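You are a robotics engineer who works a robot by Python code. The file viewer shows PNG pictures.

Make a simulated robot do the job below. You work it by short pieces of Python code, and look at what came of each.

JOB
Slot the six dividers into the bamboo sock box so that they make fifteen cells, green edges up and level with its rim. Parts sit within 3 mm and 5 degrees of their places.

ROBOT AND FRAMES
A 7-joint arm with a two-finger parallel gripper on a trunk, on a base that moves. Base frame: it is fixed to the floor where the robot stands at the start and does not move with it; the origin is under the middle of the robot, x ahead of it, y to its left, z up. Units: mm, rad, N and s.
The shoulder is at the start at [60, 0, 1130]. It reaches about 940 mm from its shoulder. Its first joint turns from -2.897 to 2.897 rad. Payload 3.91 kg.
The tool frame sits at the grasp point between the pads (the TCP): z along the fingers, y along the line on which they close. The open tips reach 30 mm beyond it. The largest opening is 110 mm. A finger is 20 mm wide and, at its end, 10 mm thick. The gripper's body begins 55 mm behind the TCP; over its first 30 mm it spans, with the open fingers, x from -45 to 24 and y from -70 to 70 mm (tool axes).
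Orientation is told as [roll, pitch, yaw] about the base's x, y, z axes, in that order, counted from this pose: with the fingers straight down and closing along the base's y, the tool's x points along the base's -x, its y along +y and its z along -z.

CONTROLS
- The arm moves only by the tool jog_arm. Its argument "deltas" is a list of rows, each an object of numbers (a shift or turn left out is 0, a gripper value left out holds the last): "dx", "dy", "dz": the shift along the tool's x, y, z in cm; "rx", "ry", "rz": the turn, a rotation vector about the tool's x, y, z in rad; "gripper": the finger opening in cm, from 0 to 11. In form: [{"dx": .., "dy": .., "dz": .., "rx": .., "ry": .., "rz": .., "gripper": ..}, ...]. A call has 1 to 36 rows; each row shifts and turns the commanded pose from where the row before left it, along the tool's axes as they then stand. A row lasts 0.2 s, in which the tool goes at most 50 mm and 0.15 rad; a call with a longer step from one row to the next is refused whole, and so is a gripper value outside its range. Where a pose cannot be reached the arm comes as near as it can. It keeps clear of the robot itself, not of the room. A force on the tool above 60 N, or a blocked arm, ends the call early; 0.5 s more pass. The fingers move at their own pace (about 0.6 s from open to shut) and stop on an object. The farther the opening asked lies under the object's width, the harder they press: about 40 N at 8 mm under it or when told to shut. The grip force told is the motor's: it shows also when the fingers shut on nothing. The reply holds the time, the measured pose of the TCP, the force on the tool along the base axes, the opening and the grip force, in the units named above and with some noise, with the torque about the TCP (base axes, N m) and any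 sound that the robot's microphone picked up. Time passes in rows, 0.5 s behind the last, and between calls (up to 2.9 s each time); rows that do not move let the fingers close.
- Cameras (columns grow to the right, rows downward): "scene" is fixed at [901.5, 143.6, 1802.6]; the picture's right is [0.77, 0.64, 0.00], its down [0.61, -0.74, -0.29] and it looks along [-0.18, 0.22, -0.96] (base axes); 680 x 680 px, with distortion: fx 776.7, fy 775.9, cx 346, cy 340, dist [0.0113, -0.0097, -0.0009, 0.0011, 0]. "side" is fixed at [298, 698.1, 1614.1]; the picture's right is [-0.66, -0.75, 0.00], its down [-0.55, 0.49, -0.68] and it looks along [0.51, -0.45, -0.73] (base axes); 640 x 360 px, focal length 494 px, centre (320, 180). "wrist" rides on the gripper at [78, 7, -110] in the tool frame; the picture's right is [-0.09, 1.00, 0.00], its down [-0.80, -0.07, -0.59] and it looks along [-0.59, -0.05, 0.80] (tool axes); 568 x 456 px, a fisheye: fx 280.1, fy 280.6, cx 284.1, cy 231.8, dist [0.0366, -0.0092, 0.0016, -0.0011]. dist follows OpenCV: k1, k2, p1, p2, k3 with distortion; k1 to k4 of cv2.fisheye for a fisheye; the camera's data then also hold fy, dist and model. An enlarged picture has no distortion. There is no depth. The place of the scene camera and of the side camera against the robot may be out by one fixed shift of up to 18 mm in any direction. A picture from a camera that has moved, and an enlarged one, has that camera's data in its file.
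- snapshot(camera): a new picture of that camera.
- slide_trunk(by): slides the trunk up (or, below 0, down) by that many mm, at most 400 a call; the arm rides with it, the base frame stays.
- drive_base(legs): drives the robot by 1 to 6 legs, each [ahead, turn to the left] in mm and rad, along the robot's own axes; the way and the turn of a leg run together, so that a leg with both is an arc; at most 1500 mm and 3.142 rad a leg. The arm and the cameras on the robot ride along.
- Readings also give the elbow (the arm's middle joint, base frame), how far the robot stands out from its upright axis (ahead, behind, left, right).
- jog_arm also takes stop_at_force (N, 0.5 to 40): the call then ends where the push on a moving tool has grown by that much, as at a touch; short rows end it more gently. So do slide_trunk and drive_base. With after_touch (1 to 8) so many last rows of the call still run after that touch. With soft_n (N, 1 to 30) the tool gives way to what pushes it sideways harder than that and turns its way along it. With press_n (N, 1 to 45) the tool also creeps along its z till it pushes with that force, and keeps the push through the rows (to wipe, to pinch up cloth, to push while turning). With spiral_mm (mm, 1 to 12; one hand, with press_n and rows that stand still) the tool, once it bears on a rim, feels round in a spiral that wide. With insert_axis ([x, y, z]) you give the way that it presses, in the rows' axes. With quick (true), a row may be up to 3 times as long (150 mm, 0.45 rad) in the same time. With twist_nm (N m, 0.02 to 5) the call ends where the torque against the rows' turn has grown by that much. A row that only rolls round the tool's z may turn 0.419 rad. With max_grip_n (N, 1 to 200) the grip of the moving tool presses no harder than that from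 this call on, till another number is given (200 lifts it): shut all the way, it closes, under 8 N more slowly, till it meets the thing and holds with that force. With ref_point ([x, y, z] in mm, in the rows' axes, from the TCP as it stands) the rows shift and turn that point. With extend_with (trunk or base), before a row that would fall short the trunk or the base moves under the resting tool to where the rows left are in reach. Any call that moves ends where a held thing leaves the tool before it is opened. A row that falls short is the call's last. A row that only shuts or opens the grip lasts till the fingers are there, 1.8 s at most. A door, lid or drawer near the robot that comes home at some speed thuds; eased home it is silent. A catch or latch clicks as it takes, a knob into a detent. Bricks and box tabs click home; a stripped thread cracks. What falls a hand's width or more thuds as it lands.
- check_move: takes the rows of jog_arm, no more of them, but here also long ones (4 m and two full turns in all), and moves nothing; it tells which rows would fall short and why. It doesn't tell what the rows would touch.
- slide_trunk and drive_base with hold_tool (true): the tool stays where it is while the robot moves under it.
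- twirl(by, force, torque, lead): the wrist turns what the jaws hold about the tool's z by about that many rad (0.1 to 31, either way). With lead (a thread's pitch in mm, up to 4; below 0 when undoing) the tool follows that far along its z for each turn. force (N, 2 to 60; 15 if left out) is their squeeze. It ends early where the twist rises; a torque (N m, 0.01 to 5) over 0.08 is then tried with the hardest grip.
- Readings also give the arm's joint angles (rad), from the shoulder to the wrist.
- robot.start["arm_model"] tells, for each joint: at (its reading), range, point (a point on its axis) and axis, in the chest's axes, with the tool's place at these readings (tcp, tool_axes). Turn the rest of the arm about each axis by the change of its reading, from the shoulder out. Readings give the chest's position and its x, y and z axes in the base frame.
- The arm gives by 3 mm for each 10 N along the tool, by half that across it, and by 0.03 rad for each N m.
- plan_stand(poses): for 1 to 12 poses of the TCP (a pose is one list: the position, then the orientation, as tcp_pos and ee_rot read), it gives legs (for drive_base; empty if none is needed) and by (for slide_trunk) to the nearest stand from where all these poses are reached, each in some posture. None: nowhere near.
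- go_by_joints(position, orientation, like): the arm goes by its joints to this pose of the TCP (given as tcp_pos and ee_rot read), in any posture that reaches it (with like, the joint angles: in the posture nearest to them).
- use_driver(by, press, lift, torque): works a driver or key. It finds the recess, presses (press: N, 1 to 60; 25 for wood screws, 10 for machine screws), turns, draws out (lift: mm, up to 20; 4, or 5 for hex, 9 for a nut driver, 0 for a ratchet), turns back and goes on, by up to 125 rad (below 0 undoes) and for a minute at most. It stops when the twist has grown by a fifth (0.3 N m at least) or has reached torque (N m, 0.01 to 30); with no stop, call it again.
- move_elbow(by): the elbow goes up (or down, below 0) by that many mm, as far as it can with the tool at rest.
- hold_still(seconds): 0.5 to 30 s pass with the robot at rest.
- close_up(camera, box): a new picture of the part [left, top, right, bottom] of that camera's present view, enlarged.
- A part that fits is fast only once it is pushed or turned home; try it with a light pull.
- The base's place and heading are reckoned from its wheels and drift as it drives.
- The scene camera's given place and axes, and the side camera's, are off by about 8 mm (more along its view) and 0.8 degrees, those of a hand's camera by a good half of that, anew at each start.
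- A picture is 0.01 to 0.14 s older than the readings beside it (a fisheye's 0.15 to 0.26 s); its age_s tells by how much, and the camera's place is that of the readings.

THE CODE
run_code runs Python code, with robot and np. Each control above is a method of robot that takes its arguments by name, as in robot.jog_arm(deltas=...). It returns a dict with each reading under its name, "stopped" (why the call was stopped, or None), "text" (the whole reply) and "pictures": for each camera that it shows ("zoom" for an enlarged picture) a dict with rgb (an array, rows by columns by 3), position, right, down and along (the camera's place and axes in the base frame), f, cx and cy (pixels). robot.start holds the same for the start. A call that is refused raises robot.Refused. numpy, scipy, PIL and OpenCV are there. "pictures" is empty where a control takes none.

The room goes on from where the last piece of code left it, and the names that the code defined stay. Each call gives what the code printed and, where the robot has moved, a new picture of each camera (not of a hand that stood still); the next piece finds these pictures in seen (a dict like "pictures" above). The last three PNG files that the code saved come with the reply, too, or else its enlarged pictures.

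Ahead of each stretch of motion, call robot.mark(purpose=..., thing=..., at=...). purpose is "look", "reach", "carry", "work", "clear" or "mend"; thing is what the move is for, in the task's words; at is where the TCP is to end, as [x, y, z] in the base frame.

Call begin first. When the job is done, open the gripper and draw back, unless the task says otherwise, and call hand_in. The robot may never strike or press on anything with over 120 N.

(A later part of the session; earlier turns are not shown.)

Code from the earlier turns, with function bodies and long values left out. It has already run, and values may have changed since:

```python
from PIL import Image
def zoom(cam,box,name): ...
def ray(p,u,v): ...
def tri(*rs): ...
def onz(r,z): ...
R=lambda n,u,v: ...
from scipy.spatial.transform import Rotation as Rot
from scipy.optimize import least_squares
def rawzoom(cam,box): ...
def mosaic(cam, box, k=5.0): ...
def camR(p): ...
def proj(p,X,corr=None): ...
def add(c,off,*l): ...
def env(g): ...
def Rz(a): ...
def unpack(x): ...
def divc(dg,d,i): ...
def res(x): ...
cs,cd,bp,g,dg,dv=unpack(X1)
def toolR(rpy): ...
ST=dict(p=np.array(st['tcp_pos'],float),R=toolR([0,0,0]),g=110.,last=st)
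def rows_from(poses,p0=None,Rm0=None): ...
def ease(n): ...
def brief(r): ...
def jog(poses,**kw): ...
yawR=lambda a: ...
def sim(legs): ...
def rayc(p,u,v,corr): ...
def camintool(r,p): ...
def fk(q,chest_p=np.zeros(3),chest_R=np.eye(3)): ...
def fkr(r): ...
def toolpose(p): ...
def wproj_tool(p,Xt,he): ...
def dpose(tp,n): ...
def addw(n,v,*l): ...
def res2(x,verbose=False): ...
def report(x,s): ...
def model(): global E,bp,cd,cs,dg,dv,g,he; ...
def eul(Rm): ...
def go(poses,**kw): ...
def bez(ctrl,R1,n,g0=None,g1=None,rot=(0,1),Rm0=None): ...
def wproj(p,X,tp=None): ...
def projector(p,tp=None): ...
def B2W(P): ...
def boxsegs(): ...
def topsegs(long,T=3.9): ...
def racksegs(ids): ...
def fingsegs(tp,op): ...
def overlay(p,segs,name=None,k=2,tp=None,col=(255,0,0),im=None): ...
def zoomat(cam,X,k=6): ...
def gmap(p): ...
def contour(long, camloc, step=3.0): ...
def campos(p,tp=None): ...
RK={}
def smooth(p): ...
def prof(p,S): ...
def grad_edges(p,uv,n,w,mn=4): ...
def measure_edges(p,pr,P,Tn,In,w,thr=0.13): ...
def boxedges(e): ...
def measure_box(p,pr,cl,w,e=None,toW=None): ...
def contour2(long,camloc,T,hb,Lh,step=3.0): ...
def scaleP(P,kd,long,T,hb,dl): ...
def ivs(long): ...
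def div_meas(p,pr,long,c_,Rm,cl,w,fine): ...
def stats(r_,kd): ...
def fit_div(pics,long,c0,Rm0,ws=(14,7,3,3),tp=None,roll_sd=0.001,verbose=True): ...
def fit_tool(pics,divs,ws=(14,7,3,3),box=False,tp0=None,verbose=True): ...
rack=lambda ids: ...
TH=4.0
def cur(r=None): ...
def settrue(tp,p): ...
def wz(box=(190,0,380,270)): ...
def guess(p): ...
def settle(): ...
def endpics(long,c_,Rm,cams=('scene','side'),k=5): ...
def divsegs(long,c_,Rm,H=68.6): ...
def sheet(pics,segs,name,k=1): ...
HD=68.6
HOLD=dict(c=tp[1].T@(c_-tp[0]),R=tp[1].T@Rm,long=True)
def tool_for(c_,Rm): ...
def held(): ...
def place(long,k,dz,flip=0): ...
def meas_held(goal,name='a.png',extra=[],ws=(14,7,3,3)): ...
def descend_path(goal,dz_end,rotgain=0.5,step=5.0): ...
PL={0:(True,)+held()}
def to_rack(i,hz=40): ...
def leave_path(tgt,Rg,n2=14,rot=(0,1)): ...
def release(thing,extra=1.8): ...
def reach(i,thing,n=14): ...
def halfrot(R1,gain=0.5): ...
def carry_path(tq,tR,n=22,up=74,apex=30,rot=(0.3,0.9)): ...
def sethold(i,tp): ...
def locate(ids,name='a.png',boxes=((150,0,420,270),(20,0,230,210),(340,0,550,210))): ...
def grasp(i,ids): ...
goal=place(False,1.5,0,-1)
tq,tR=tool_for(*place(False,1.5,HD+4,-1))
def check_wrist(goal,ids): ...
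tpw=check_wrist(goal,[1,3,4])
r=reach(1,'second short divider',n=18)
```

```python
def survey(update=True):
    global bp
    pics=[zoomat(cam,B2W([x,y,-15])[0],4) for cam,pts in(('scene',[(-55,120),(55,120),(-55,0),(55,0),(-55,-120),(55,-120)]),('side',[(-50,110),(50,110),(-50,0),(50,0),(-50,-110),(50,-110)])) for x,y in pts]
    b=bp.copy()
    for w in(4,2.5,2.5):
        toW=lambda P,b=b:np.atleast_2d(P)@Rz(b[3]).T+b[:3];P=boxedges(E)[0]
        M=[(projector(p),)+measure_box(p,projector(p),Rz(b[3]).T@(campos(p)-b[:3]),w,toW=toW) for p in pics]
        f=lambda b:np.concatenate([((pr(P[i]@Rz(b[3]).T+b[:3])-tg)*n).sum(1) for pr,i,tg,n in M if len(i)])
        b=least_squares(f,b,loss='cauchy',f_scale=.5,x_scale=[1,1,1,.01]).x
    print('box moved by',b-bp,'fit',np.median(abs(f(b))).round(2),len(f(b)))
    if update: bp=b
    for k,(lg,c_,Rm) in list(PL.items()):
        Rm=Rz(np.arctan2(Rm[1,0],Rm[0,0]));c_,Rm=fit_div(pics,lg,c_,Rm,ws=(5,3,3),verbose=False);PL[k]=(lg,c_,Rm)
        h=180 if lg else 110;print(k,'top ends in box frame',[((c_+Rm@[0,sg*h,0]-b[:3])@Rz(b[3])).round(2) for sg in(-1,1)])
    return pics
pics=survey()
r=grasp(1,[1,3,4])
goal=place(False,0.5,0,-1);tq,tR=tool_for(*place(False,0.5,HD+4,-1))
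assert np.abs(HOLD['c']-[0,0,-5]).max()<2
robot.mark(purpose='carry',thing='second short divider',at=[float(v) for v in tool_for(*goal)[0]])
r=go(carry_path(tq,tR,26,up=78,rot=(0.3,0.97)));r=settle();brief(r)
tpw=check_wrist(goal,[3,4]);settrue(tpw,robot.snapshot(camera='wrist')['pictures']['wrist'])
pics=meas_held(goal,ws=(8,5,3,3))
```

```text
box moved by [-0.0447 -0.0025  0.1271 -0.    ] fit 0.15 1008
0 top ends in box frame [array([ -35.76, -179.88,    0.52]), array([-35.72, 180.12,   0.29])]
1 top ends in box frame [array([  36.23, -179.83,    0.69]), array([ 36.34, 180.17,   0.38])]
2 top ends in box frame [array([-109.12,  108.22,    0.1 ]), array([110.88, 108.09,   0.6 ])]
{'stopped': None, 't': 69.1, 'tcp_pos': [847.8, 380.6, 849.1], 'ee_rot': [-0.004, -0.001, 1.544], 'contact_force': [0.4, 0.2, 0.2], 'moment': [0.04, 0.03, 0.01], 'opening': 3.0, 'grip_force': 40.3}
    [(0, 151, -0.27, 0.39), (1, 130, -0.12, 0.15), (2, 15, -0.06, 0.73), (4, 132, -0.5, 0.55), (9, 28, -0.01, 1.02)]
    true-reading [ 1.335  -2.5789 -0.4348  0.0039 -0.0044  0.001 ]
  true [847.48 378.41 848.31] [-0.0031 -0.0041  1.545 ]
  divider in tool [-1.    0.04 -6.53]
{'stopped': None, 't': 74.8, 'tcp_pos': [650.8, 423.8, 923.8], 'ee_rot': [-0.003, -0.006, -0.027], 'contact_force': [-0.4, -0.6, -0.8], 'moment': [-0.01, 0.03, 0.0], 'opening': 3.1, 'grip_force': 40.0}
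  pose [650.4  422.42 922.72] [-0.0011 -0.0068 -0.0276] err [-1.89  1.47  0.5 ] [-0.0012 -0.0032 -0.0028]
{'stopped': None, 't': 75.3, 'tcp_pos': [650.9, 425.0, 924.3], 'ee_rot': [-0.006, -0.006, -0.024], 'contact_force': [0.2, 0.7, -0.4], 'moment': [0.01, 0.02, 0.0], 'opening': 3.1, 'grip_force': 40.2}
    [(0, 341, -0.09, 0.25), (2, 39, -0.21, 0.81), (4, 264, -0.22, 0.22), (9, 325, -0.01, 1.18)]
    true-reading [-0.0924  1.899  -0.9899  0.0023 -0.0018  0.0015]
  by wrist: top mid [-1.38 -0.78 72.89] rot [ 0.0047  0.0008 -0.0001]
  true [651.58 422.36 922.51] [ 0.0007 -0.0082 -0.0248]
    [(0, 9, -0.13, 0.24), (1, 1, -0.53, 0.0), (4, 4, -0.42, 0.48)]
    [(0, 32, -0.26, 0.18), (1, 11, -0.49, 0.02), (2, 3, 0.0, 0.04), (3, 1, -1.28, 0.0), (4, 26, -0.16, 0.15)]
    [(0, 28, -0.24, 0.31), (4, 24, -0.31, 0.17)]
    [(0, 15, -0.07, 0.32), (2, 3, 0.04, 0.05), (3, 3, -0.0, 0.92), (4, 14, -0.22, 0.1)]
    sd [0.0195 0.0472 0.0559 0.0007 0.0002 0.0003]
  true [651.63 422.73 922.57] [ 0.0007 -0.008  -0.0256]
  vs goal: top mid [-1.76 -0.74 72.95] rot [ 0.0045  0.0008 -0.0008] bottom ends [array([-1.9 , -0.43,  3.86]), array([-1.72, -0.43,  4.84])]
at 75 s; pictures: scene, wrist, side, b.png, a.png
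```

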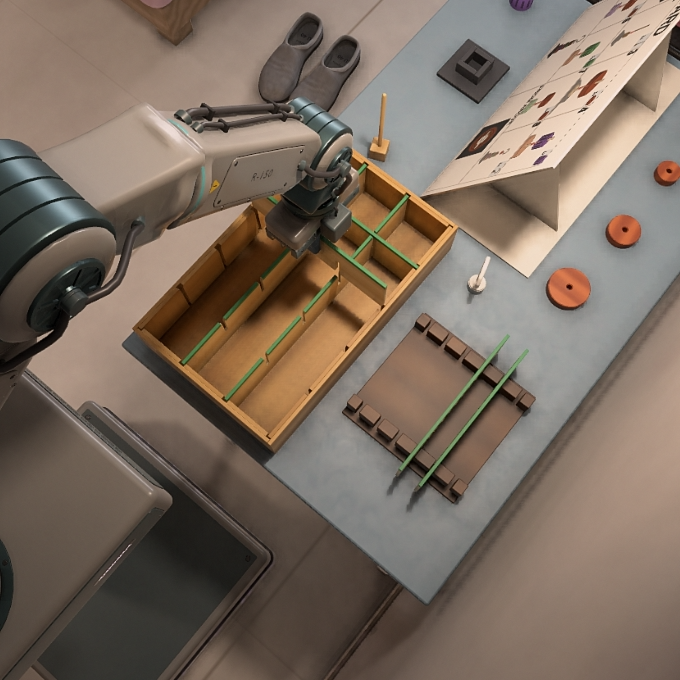

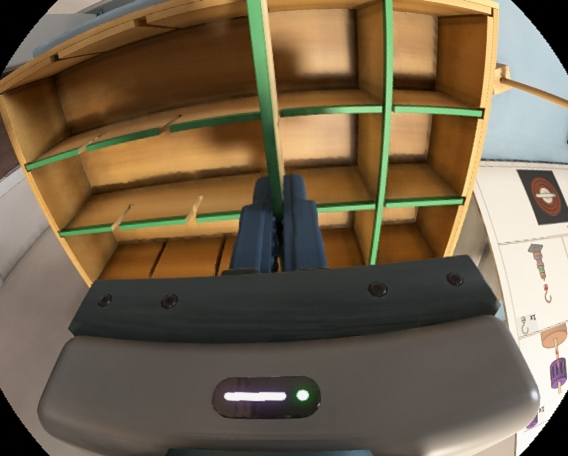

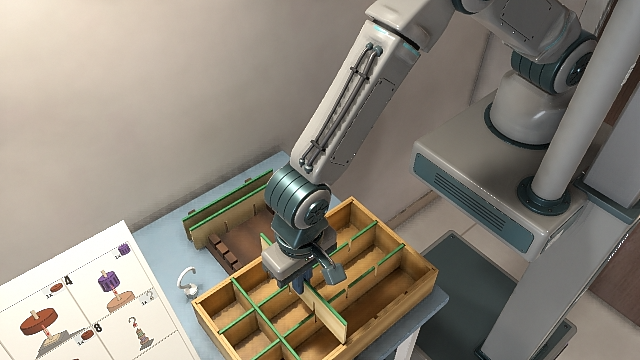

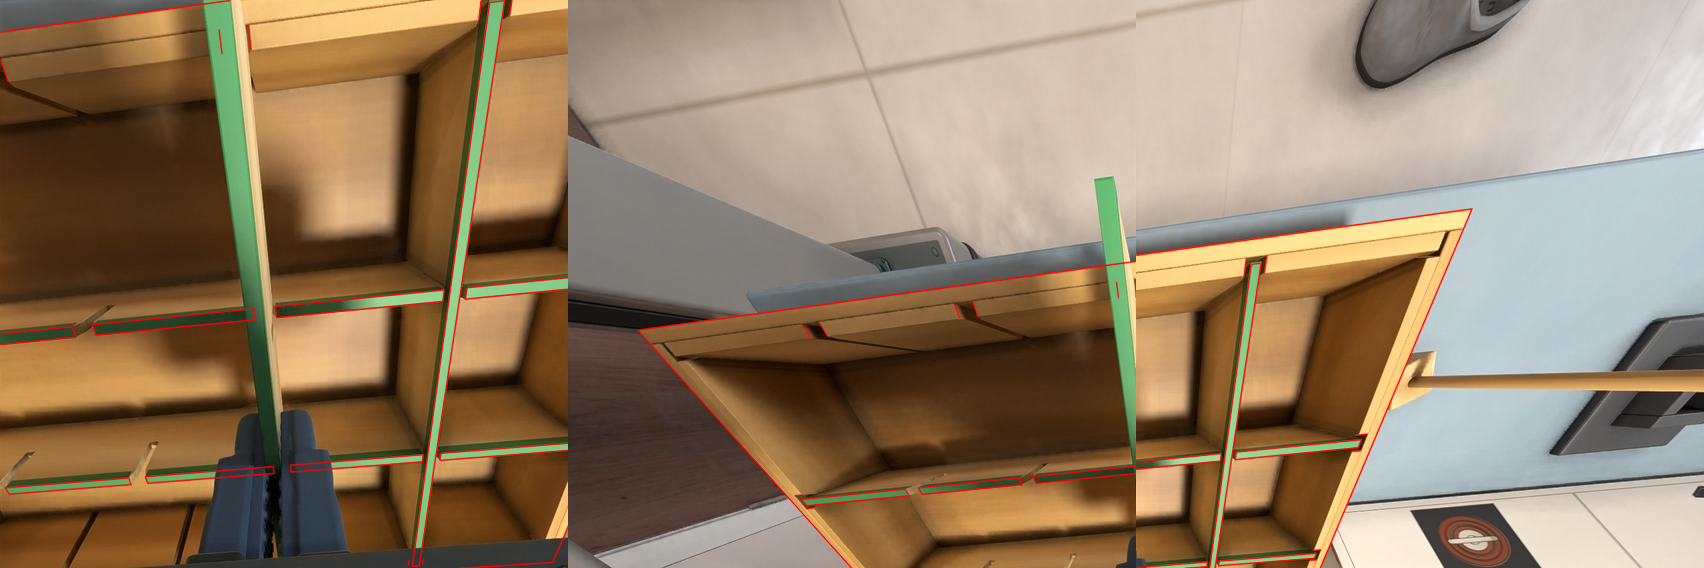

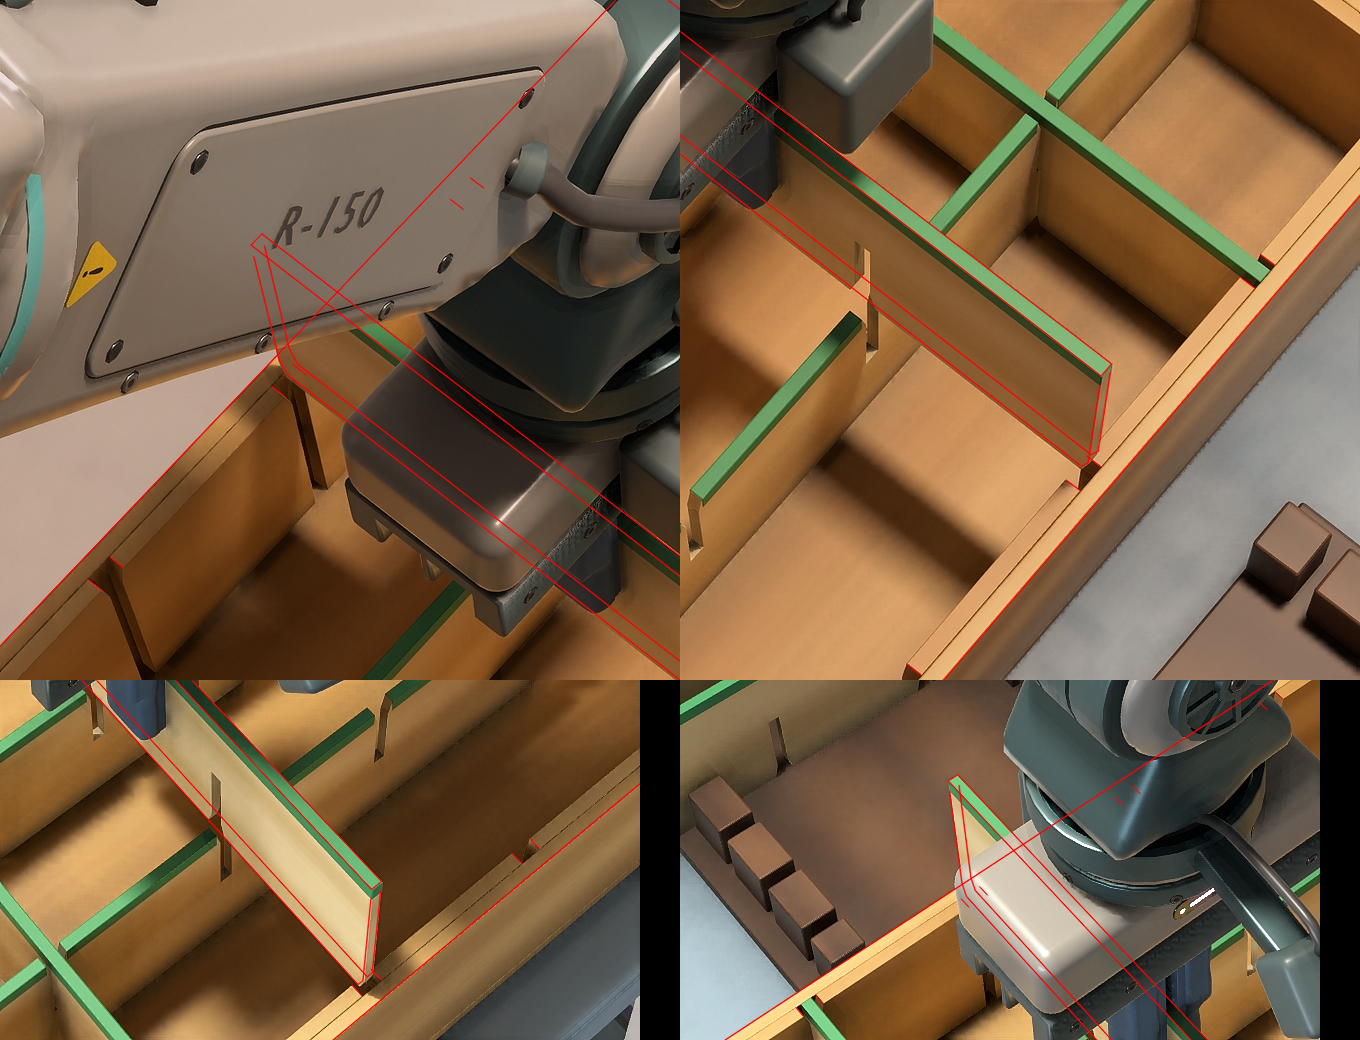

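```python
ST['p']=ST['p']+0.35*(tpw[0]-ST['p'])
r=go(descend_path(goal,-1.8,0.6),stop_at_force=8);r=settle();brief(r)
tpw=check_wrist(goal,[3,4]);settrue(tpw,robot.snapshot(camera='wrist')['pictures']['wrist'])
pics=meas_held(goal,ws=(5,3,3))
```

```text
{'stopped': None, 't': 78.7, 'tcp_pos': [652.3, 422.3, 851.4], 'ee_rot': [-0.003, -0.004, -0.026], 'contact_force': [1.2, -0.3, 4.3], 'moment': [-0.08, -0.22, 0.02], 'opening': 3.1, 'grip_force': 39.6}
  pose [652.46 422.42 848.49] [ 0.0033 -0.0072 -0.0243] err [0.16 1.46 0.67] [ 0.003  -0.002   0.0008]
{'stopped': None, 't': 79.2, 'tcp_pos': [652.3, 422.3, 851.4], 'ee_rot': [-0.003, -0.004, -0.026], 'contact_force': [0.4, -2.2, 3.6], 'moment': [-0.03, 0.05, 0.04], 'opening': 3.1, 'grip_force': 40.4}
    [(0, 184, -0.1, 0.3), (1, 95, -0.17, 0.18), (2, 24, -0.14, 1.27), (4, 118, -0.43, 0.18), (9, 138, -0.17, 1.15)]
    true-reading [-0.4159 -1.4032  1.3778 -0.0025  0.0023 -0.0008]
  by wrist: top mid [-0.08 -0.24  0.25] rot [ 0.0016  0.001  -0.0003]
  true [652.06 421.05 849.88] [ 0.001  -0.0051 -0.025 ]
    [(0, 4, -0.1, 0.03), (4, 2, 0.13, 0.28)]
    [(0, 27, -0.08, 0.06), (2, 3, 0.02, 0.02), (4, 26, -0.23, 0.12)]
    [(0, 33, -0.16, 0.36), (2, 3, -3.72, 0.02), (4, 28, -0.33, 0.13)]
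    [(0, 18, -0.08, 0.32), (2, 3, -2.04, 0.06), (4, 16, -0.37, 0.1)]
    sd [0.0254 0.0624 0.0772 0.0011 0.0002 0.0004]
  true [652.23 421.41 849.95] [ 0.001  -0.0058 -0.0249]
  vs goal: top mid [-0.45 -0.08  0.33] rot [ 0.0023  0.001  -0.0001] bottom ends [array([ -0.53,   0.07, -68.52]), array([ -0.5 ,   0.07, -68.02])]
at 79 s; pictures: scene, wrist, side, b.png, a.png
```

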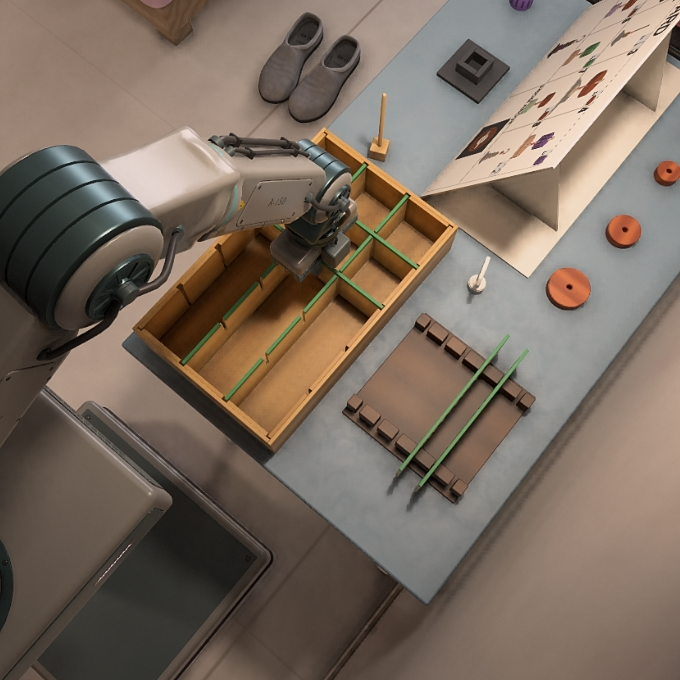

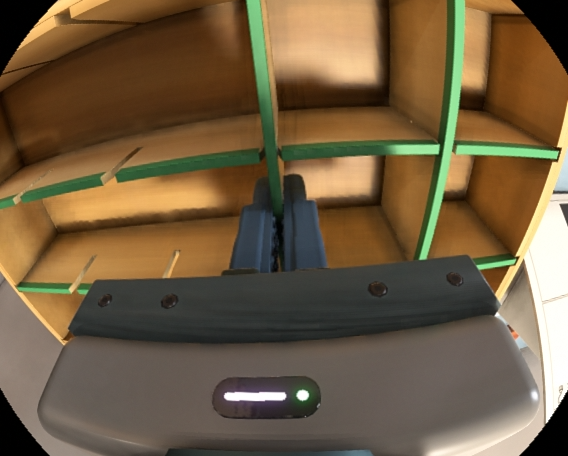

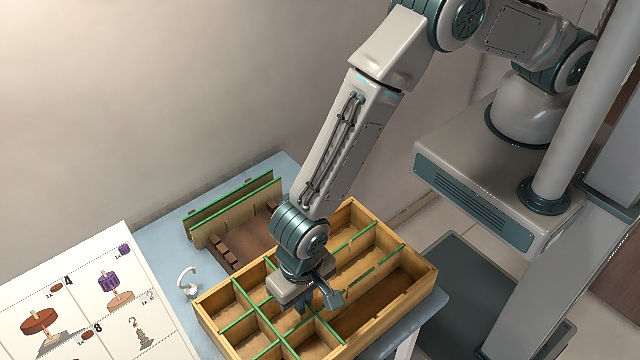

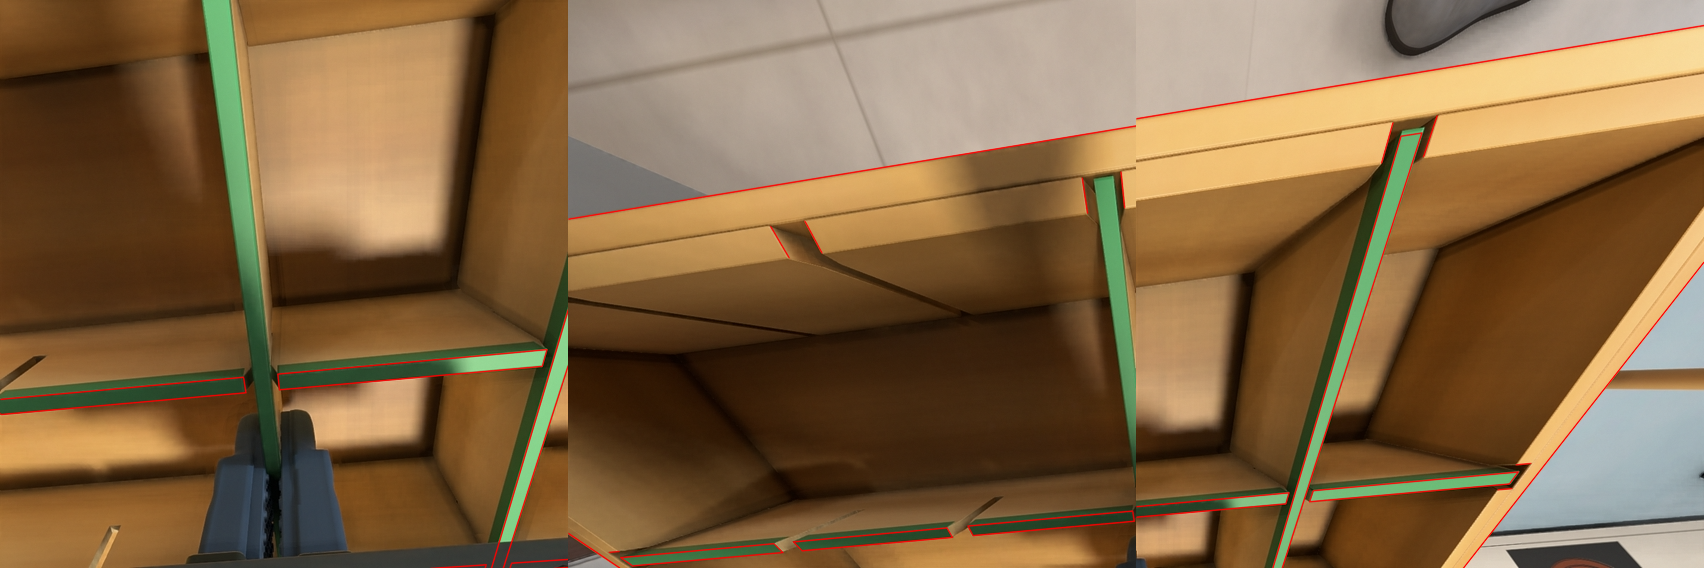

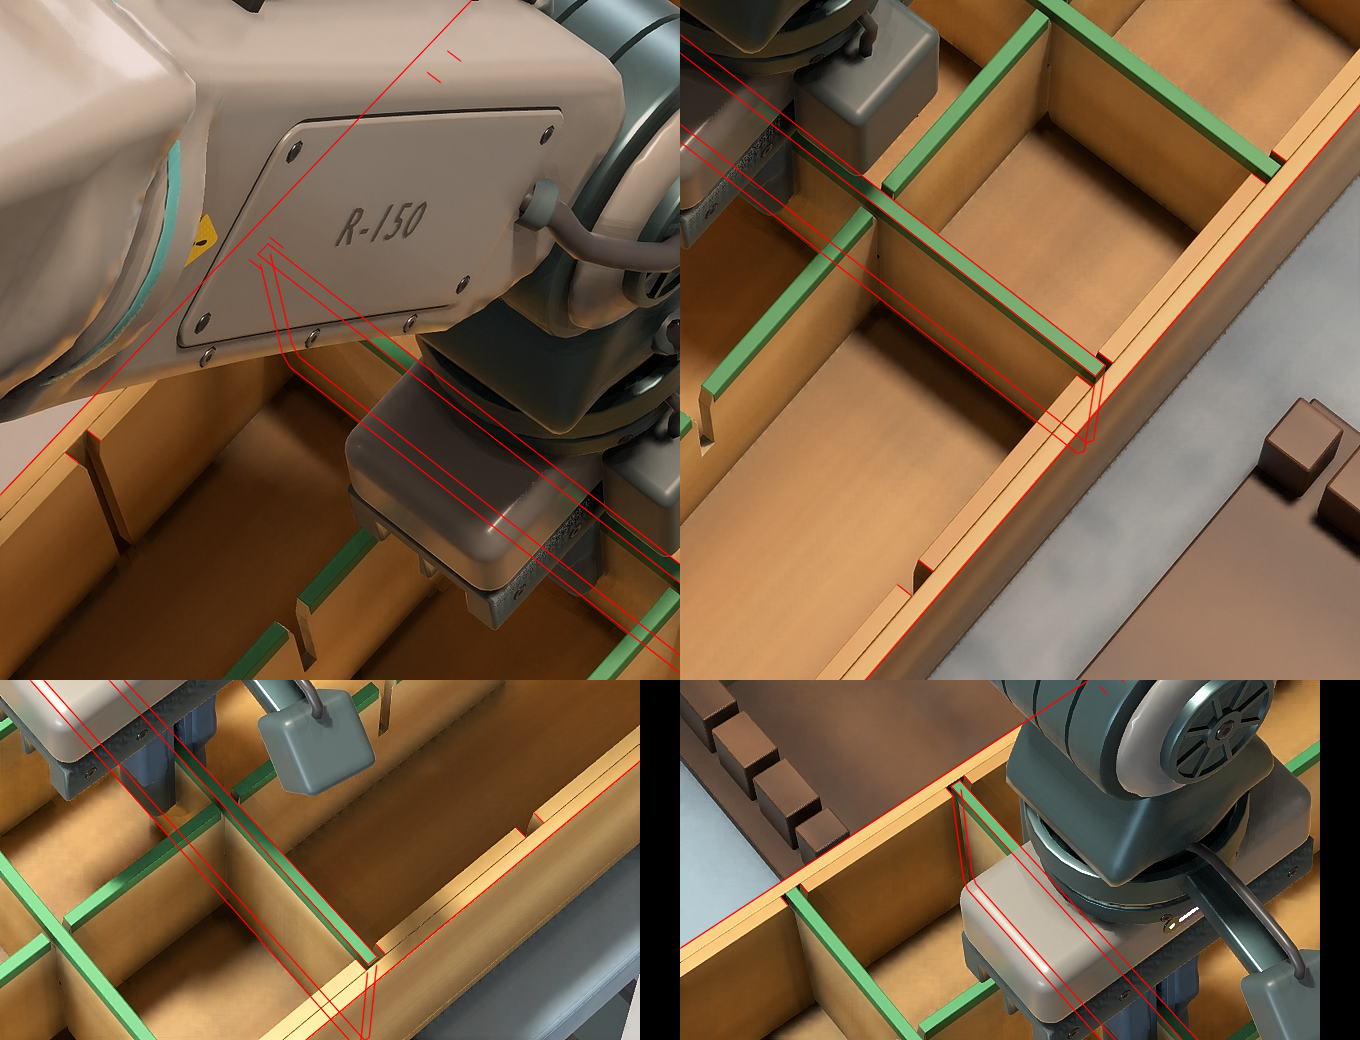

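```python
PL[3]=(False,)+place(False,0.5,0.3,-1)
release('second short divider',extra=1.2)
r=reach(3,'third short divider',n=18)
tp=locate([3,4]);print(RK[3][0])
pics=survey()
```

```text
{'stopped': None, 't': 81.3, 'tcp_pos': [654.1, 422.9, 894.7], 'ee_rot': [-0.003, -0.004, -0.026], 'contact_force': [0.3, 0.3, 0.3], 'moment': [0.02, 0.03, 0.03], 'opening': 11.9, 'grip_force': 0.1}
{'stopped': None, 't': 85.3, 'tcp_pos': [907.6, 380.3, 895.5], 'ee_rot': [0.002, 0.005, 1.544], 'contact_force': [0.4, 0.3, -0.2], 'moment': [0.0, -0.02, 0.02], 'opening': 11.9, 'grip_force': 0.0}
  pose [907.7  377.21 895.  ] [0.0042 0.0037 1.5445] err [ 0.28 -0.5  -0.06] [-0.0036  0.0043  0.0009]
    [(0, 224, -0.17, 0.29), (1, 59, -0.22, 0.17), (2, 15, -0.15, 0.49), (4, 143, -0.61, 0.39), (9, 40, 0.65, 0.77)]
    true-reading [ 0.0294  0.1186  0.696  -0.0027  0.0032  0.002 ]
  true [907.75 377.33 895.71] [0.0069 0.0064 1.5457]
[907.4158 377.7099 855.0547]
box moved by [-0.0077  0.0148  0.0133  0.0001] fit 0.15 1064
0 top ends in box frame [array([ -35.81, -179.87,    0.49]), array([-35.96, 180.13,   0.18])]
1 top ends in box frame [array([  36.26, -179.86,    0.64]), array([ 36.09, 180.14,   0.29])]
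2 top ends in box frame [array([-108.98,  108.23,    0.18]), array([111.02, 108.09,   0.53])]
3 top ends in box frame [array([-111.13,   36.34,    0.05]), array([108.87,  36.22,   0.59])]
at 86 s; pictures: scene, wrist, side, a.png
```

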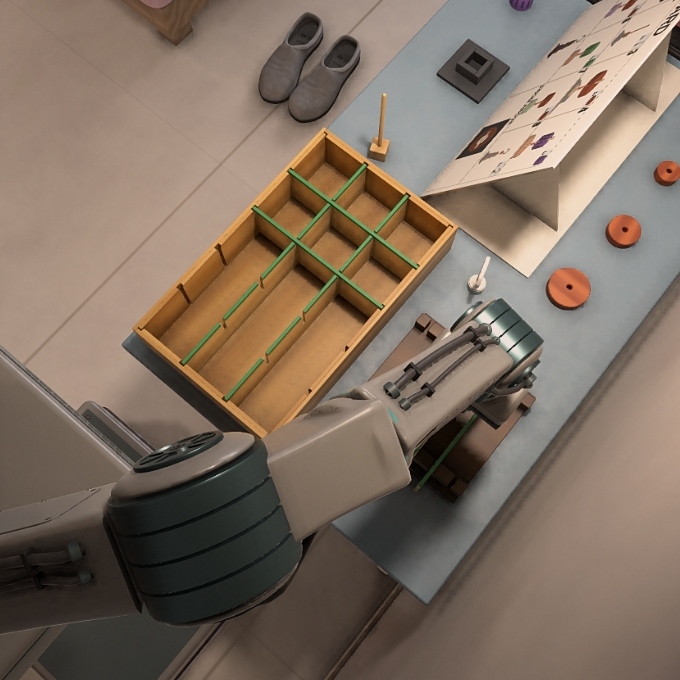

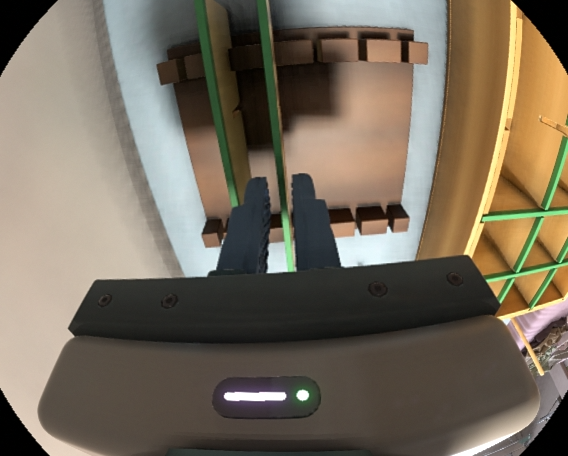

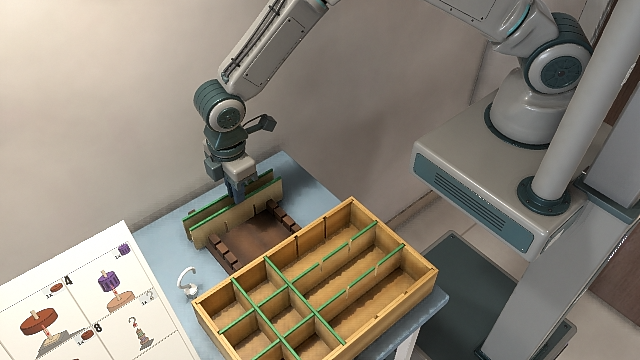

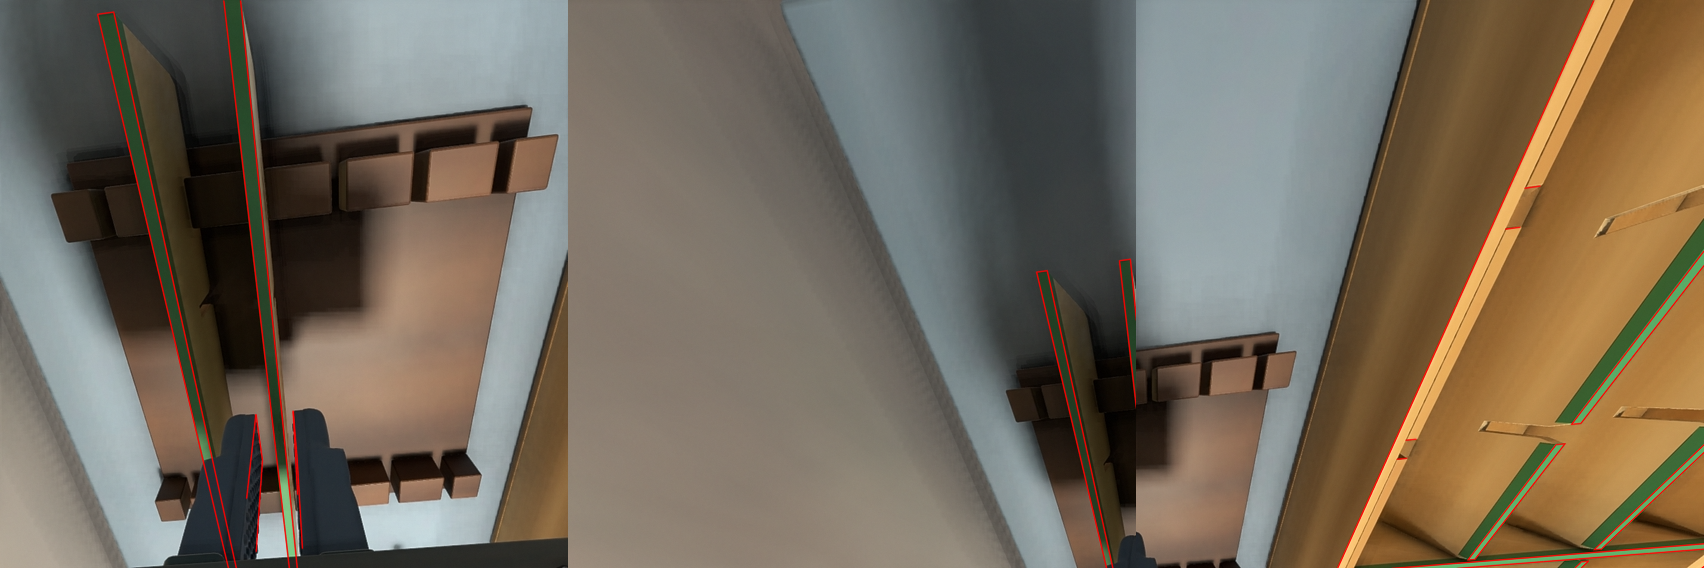

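```python
r=grasp(3,[3,4])
goal=place(False,-0.5,0,-1);tq,tR=tool_for(*place(False,-0.5,HD+4.5,-1))
assert np.abs(HOLD['c']-[0,0,-5]).max()<2.5
robot.mark(purpose='carry',thing='third short divider',at=[float(v) for v in tool_for(*goal)[0]])
r=go(carry_path(tq,tR,26,up=78,rot=(0.27,0.97)));r=settle();brief(r)
tpw=check_wrist(goal,[4]);settrue(tpw,robot.snapshot(camera='wrist')['pictures']['wrist'])
pics=meas_held(goal,ws=(8,5,3,3))
```

```text
{'stopped': None, 't': 87.7, 'tcp_pos': [906.7, 381.6, 850.5], 'ee_rot': [-0.001, 0.002, 1.545], 'contact_force': [-0.9, -0.6, 0.7], 'moment': [0.01, 0.03, 0.04], 'opening': 3.1, 'grip_force': 40.2}
    [(0, 131, -0.15, 0.48), (1, 44, -0.29, 0.26), (2, 6, 0.32, 0.6), (4, 61, -0.91, 0.55), (9, 19, 0.35, 0.84)]
    true-reading [-0.3081  0.0757 -0.3828  0.0036  0.0003 -0.0012]
  true [907.56 378.78 849.5 ] [0.0006 0.001  1.5449]
  divider in tool [ 1.08  0.12 -5.55]
{'stopped': None, 't': 93.4, 'tcp_pos': [652.3, 350.8, 924.0], 'ee_rot': [0.003, 0.0, -0.023], 'contact_force': [0.3, -0.2, -0.6], 'moment': [-0.01, 0.01, 0.01], 'opening': 3.1, 'grip_force': 39.9}
  pose [651.8  349.26 921.87] [ 0.0059  0.0038 -0.024 ] err [-0.56  0.35 -1.86] [0.0059 0.0024 0.0007]
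{'stopped': None, 't': 93.9, 'tcp_pos': [652.3, 350.8, 924.2], 'ee_rot': [0.003, 0.0, -0.023], 'contact_force': [-0.1, -0.1, -0.5], 'moment': [0.01, -0.03, -0.02], 'opening': 3.1, 'grip_force': 39.9}
    [(0, 422, -0.11, 0.24), (1, 61, -0.07, 0.27), (2, 33, -0.23, 1.16), (4, 359, -0.26, 0.34), (9, 335, -0.03, 1.25)]
    true-reading [-0.0759  0.1464  0.6361  0.0014 -0.0055 -0.001 ]
  by wrist: top mid [-0.32 -0.67 72.07] rot [ 0.0028  0.0079 -0.0001]
  true [651.72 349.29 922.69] [ 0.0079 -0.0015 -0.0248]
    [(0, 24, -0.11, 0.12), (2, 3, -0.23, 0.07), (4, 24, -0.15, 0.2)]
    [(0, 30, -0.21, 0.27), (1, 34, -0.04, 0.32), (2, 3, -0.14, 1.6), (3, 3, -1.8, 0.09), (4, 29, -0.42, 0.22)]
    [(0, 17, -0.5, 0.2), (1, 13, -0.15, 0.08), (2, 3, 0.0, 0.09), (3, 3, 0.04, 0.04), (4, 17, -0.55, 0.28)]
    sd [0.0411 0.0461 0.0903 0.0011 0.0002 0.0005]
  true [652.1  349.54 922.57] [ 0.0079 -0.0044 -0.0247]
  vs goal: top mid [-0.57 -0.31 71.94] rot [ 0.0057  0.0079 -0.0001] bottom ends [array([-1.13,  0.08,  2.72]), array([-1.1 ,  0.08,  3.97])]
at 94 s; pictures: scene, wrist, side, b.png, a.png
```

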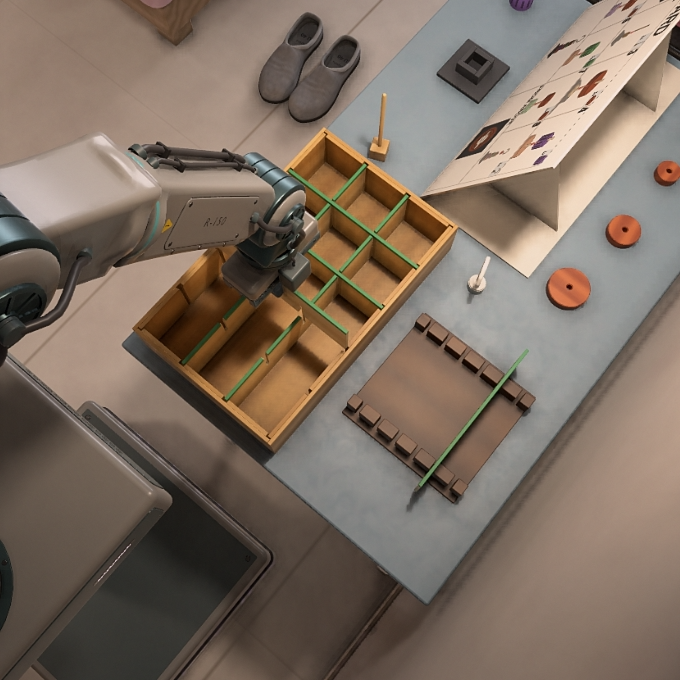

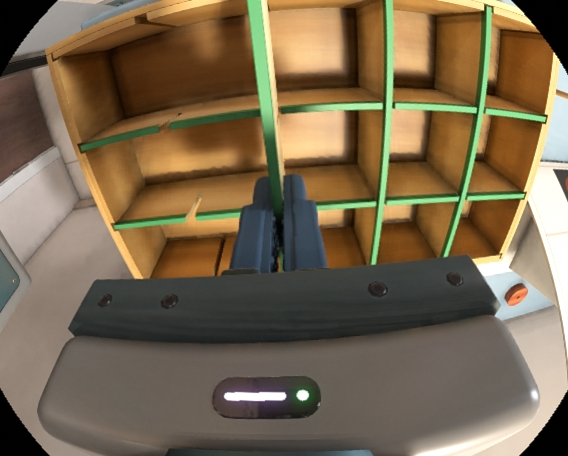

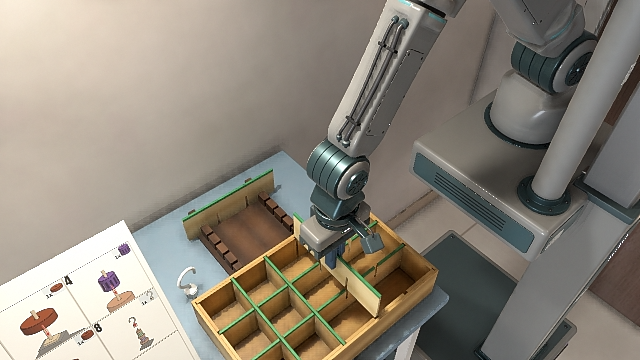

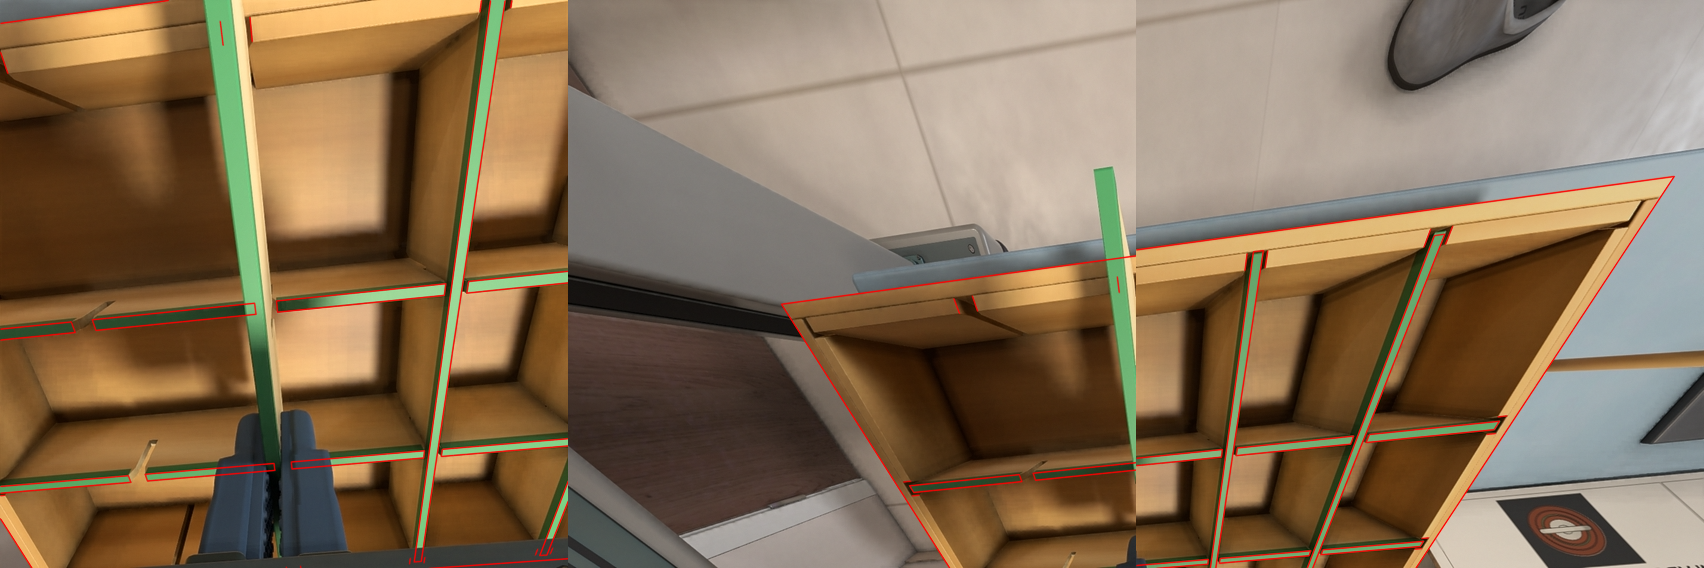

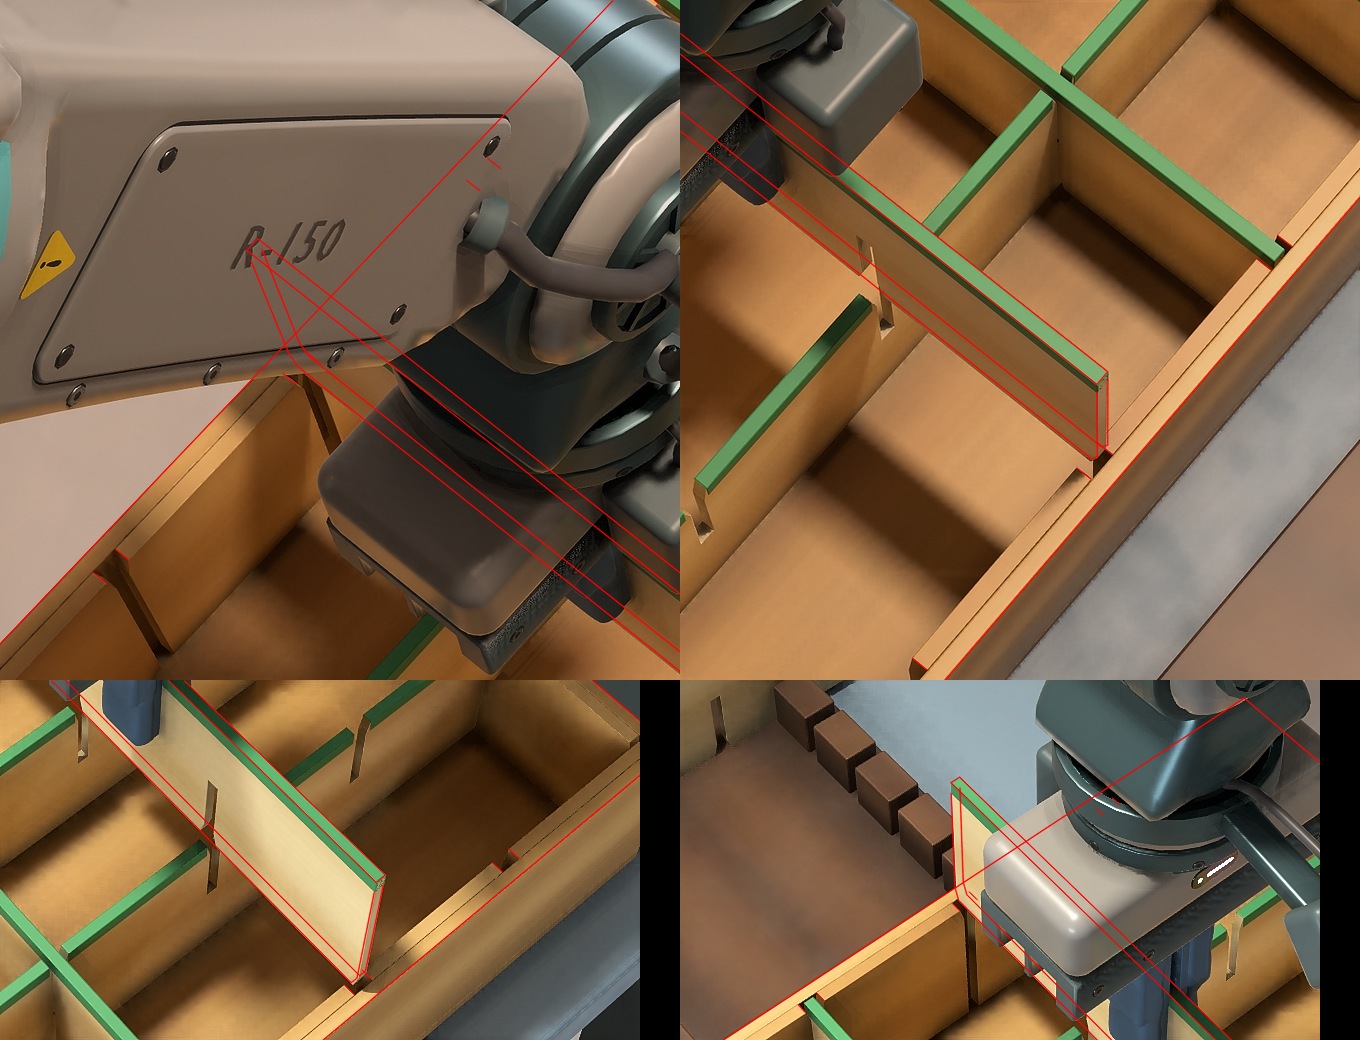

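```python
ST['p']=ST['p']+0.35*(tpw[0]-ST['p'])
r=go(descend_path(goal,-1.8,0.6),stop_at_force=8);r=settle();brief(r)
tpw=check_wrist(goal,[4]);settrue(tpw,robot.snapshot(camera='wrist')['pictures']['wrist'])
pics=meas_held(goal,ws=(5,3,3))
```

```text
{'stopped': None, 't': 97.4, 'tcp_pos': [651.1, 350.6, 852.7], 'ee_rot': [0.001, 0.003, -0.026], 'contact_force': [-0.3, 1.6, 4.9], 'moment': [-0.02, -0.1, 0.04], 'opening': 3.1, 'grip_force': 39.7}
  pose [650.99 348.52 851.8 ] [ 0.0062 -0.0008 -0.0251] err [-1.38 -0.41  2.98] [ 0.0031  0.0001 -0.0005]
{'stopped': None, 't': 97.9, 'tcp_pos': [651.1, 350.6, 852.7], 'ee_rot': [0.001, 0.003, -0.026], 'contact_force': [0.0, 0.7, 4.8], 'moment': [0.05, -0.15, 0.01], 'opening': 3.1, 'grip_force': 40.0}
    [(0, 220, -0.24, 0.23), (1, 131, -0.11, 0.15), (2, 15, 0.05, 0.69), (4, 173, -0.32, 0.3), (9, 91, -0.43, 1.74)]
    true-reading [ 0.8639 -0.1962 -0.9641 -0.0012  0.0027  0.0013]
  by wrist: top mid [ 0.64 -0.49  0.21] rot [-0.0006  0.0049  0.0007]
  true [651.85 348.32 850.84] [ 0.0049  0.0019 -0.0239]
    [(0, 26, -0.05, 0.12), (2, 3, -0.04, 0.01), (3, 1, -0.86, 0.0), (4, 25, -0.15, 0.14)]
    [(0, 31, -0.2, 0.21), (1, 32, -0.01, 0.11), (2, 3, -1.91, 0.02), (4, 29, -0.4, 0.14)]
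    [(0, 19, -0.07, 0.25), (2, 3, -3.05, 0.04), (3, 2, 0.29, 0.23), (4, 18, -0.37, 0.21)]
    sd [0.0557 0.0592 0.1316 0.0018 0.0002 0.0007]
  true [651.73 348.5  850.77] [ 0.0049 -0.0029 -0.0242]
  vs goal: top mid [ 0.46 -0.65  0.14] rot [0.0042 0.0049 0.0004] bottom ends [array([  0.16,  -0.36, -68.92]), array([  0.08,  -0.36, -67.99])]
at 98 s; pictures: scene, wrist, side, b.png, a.png
```

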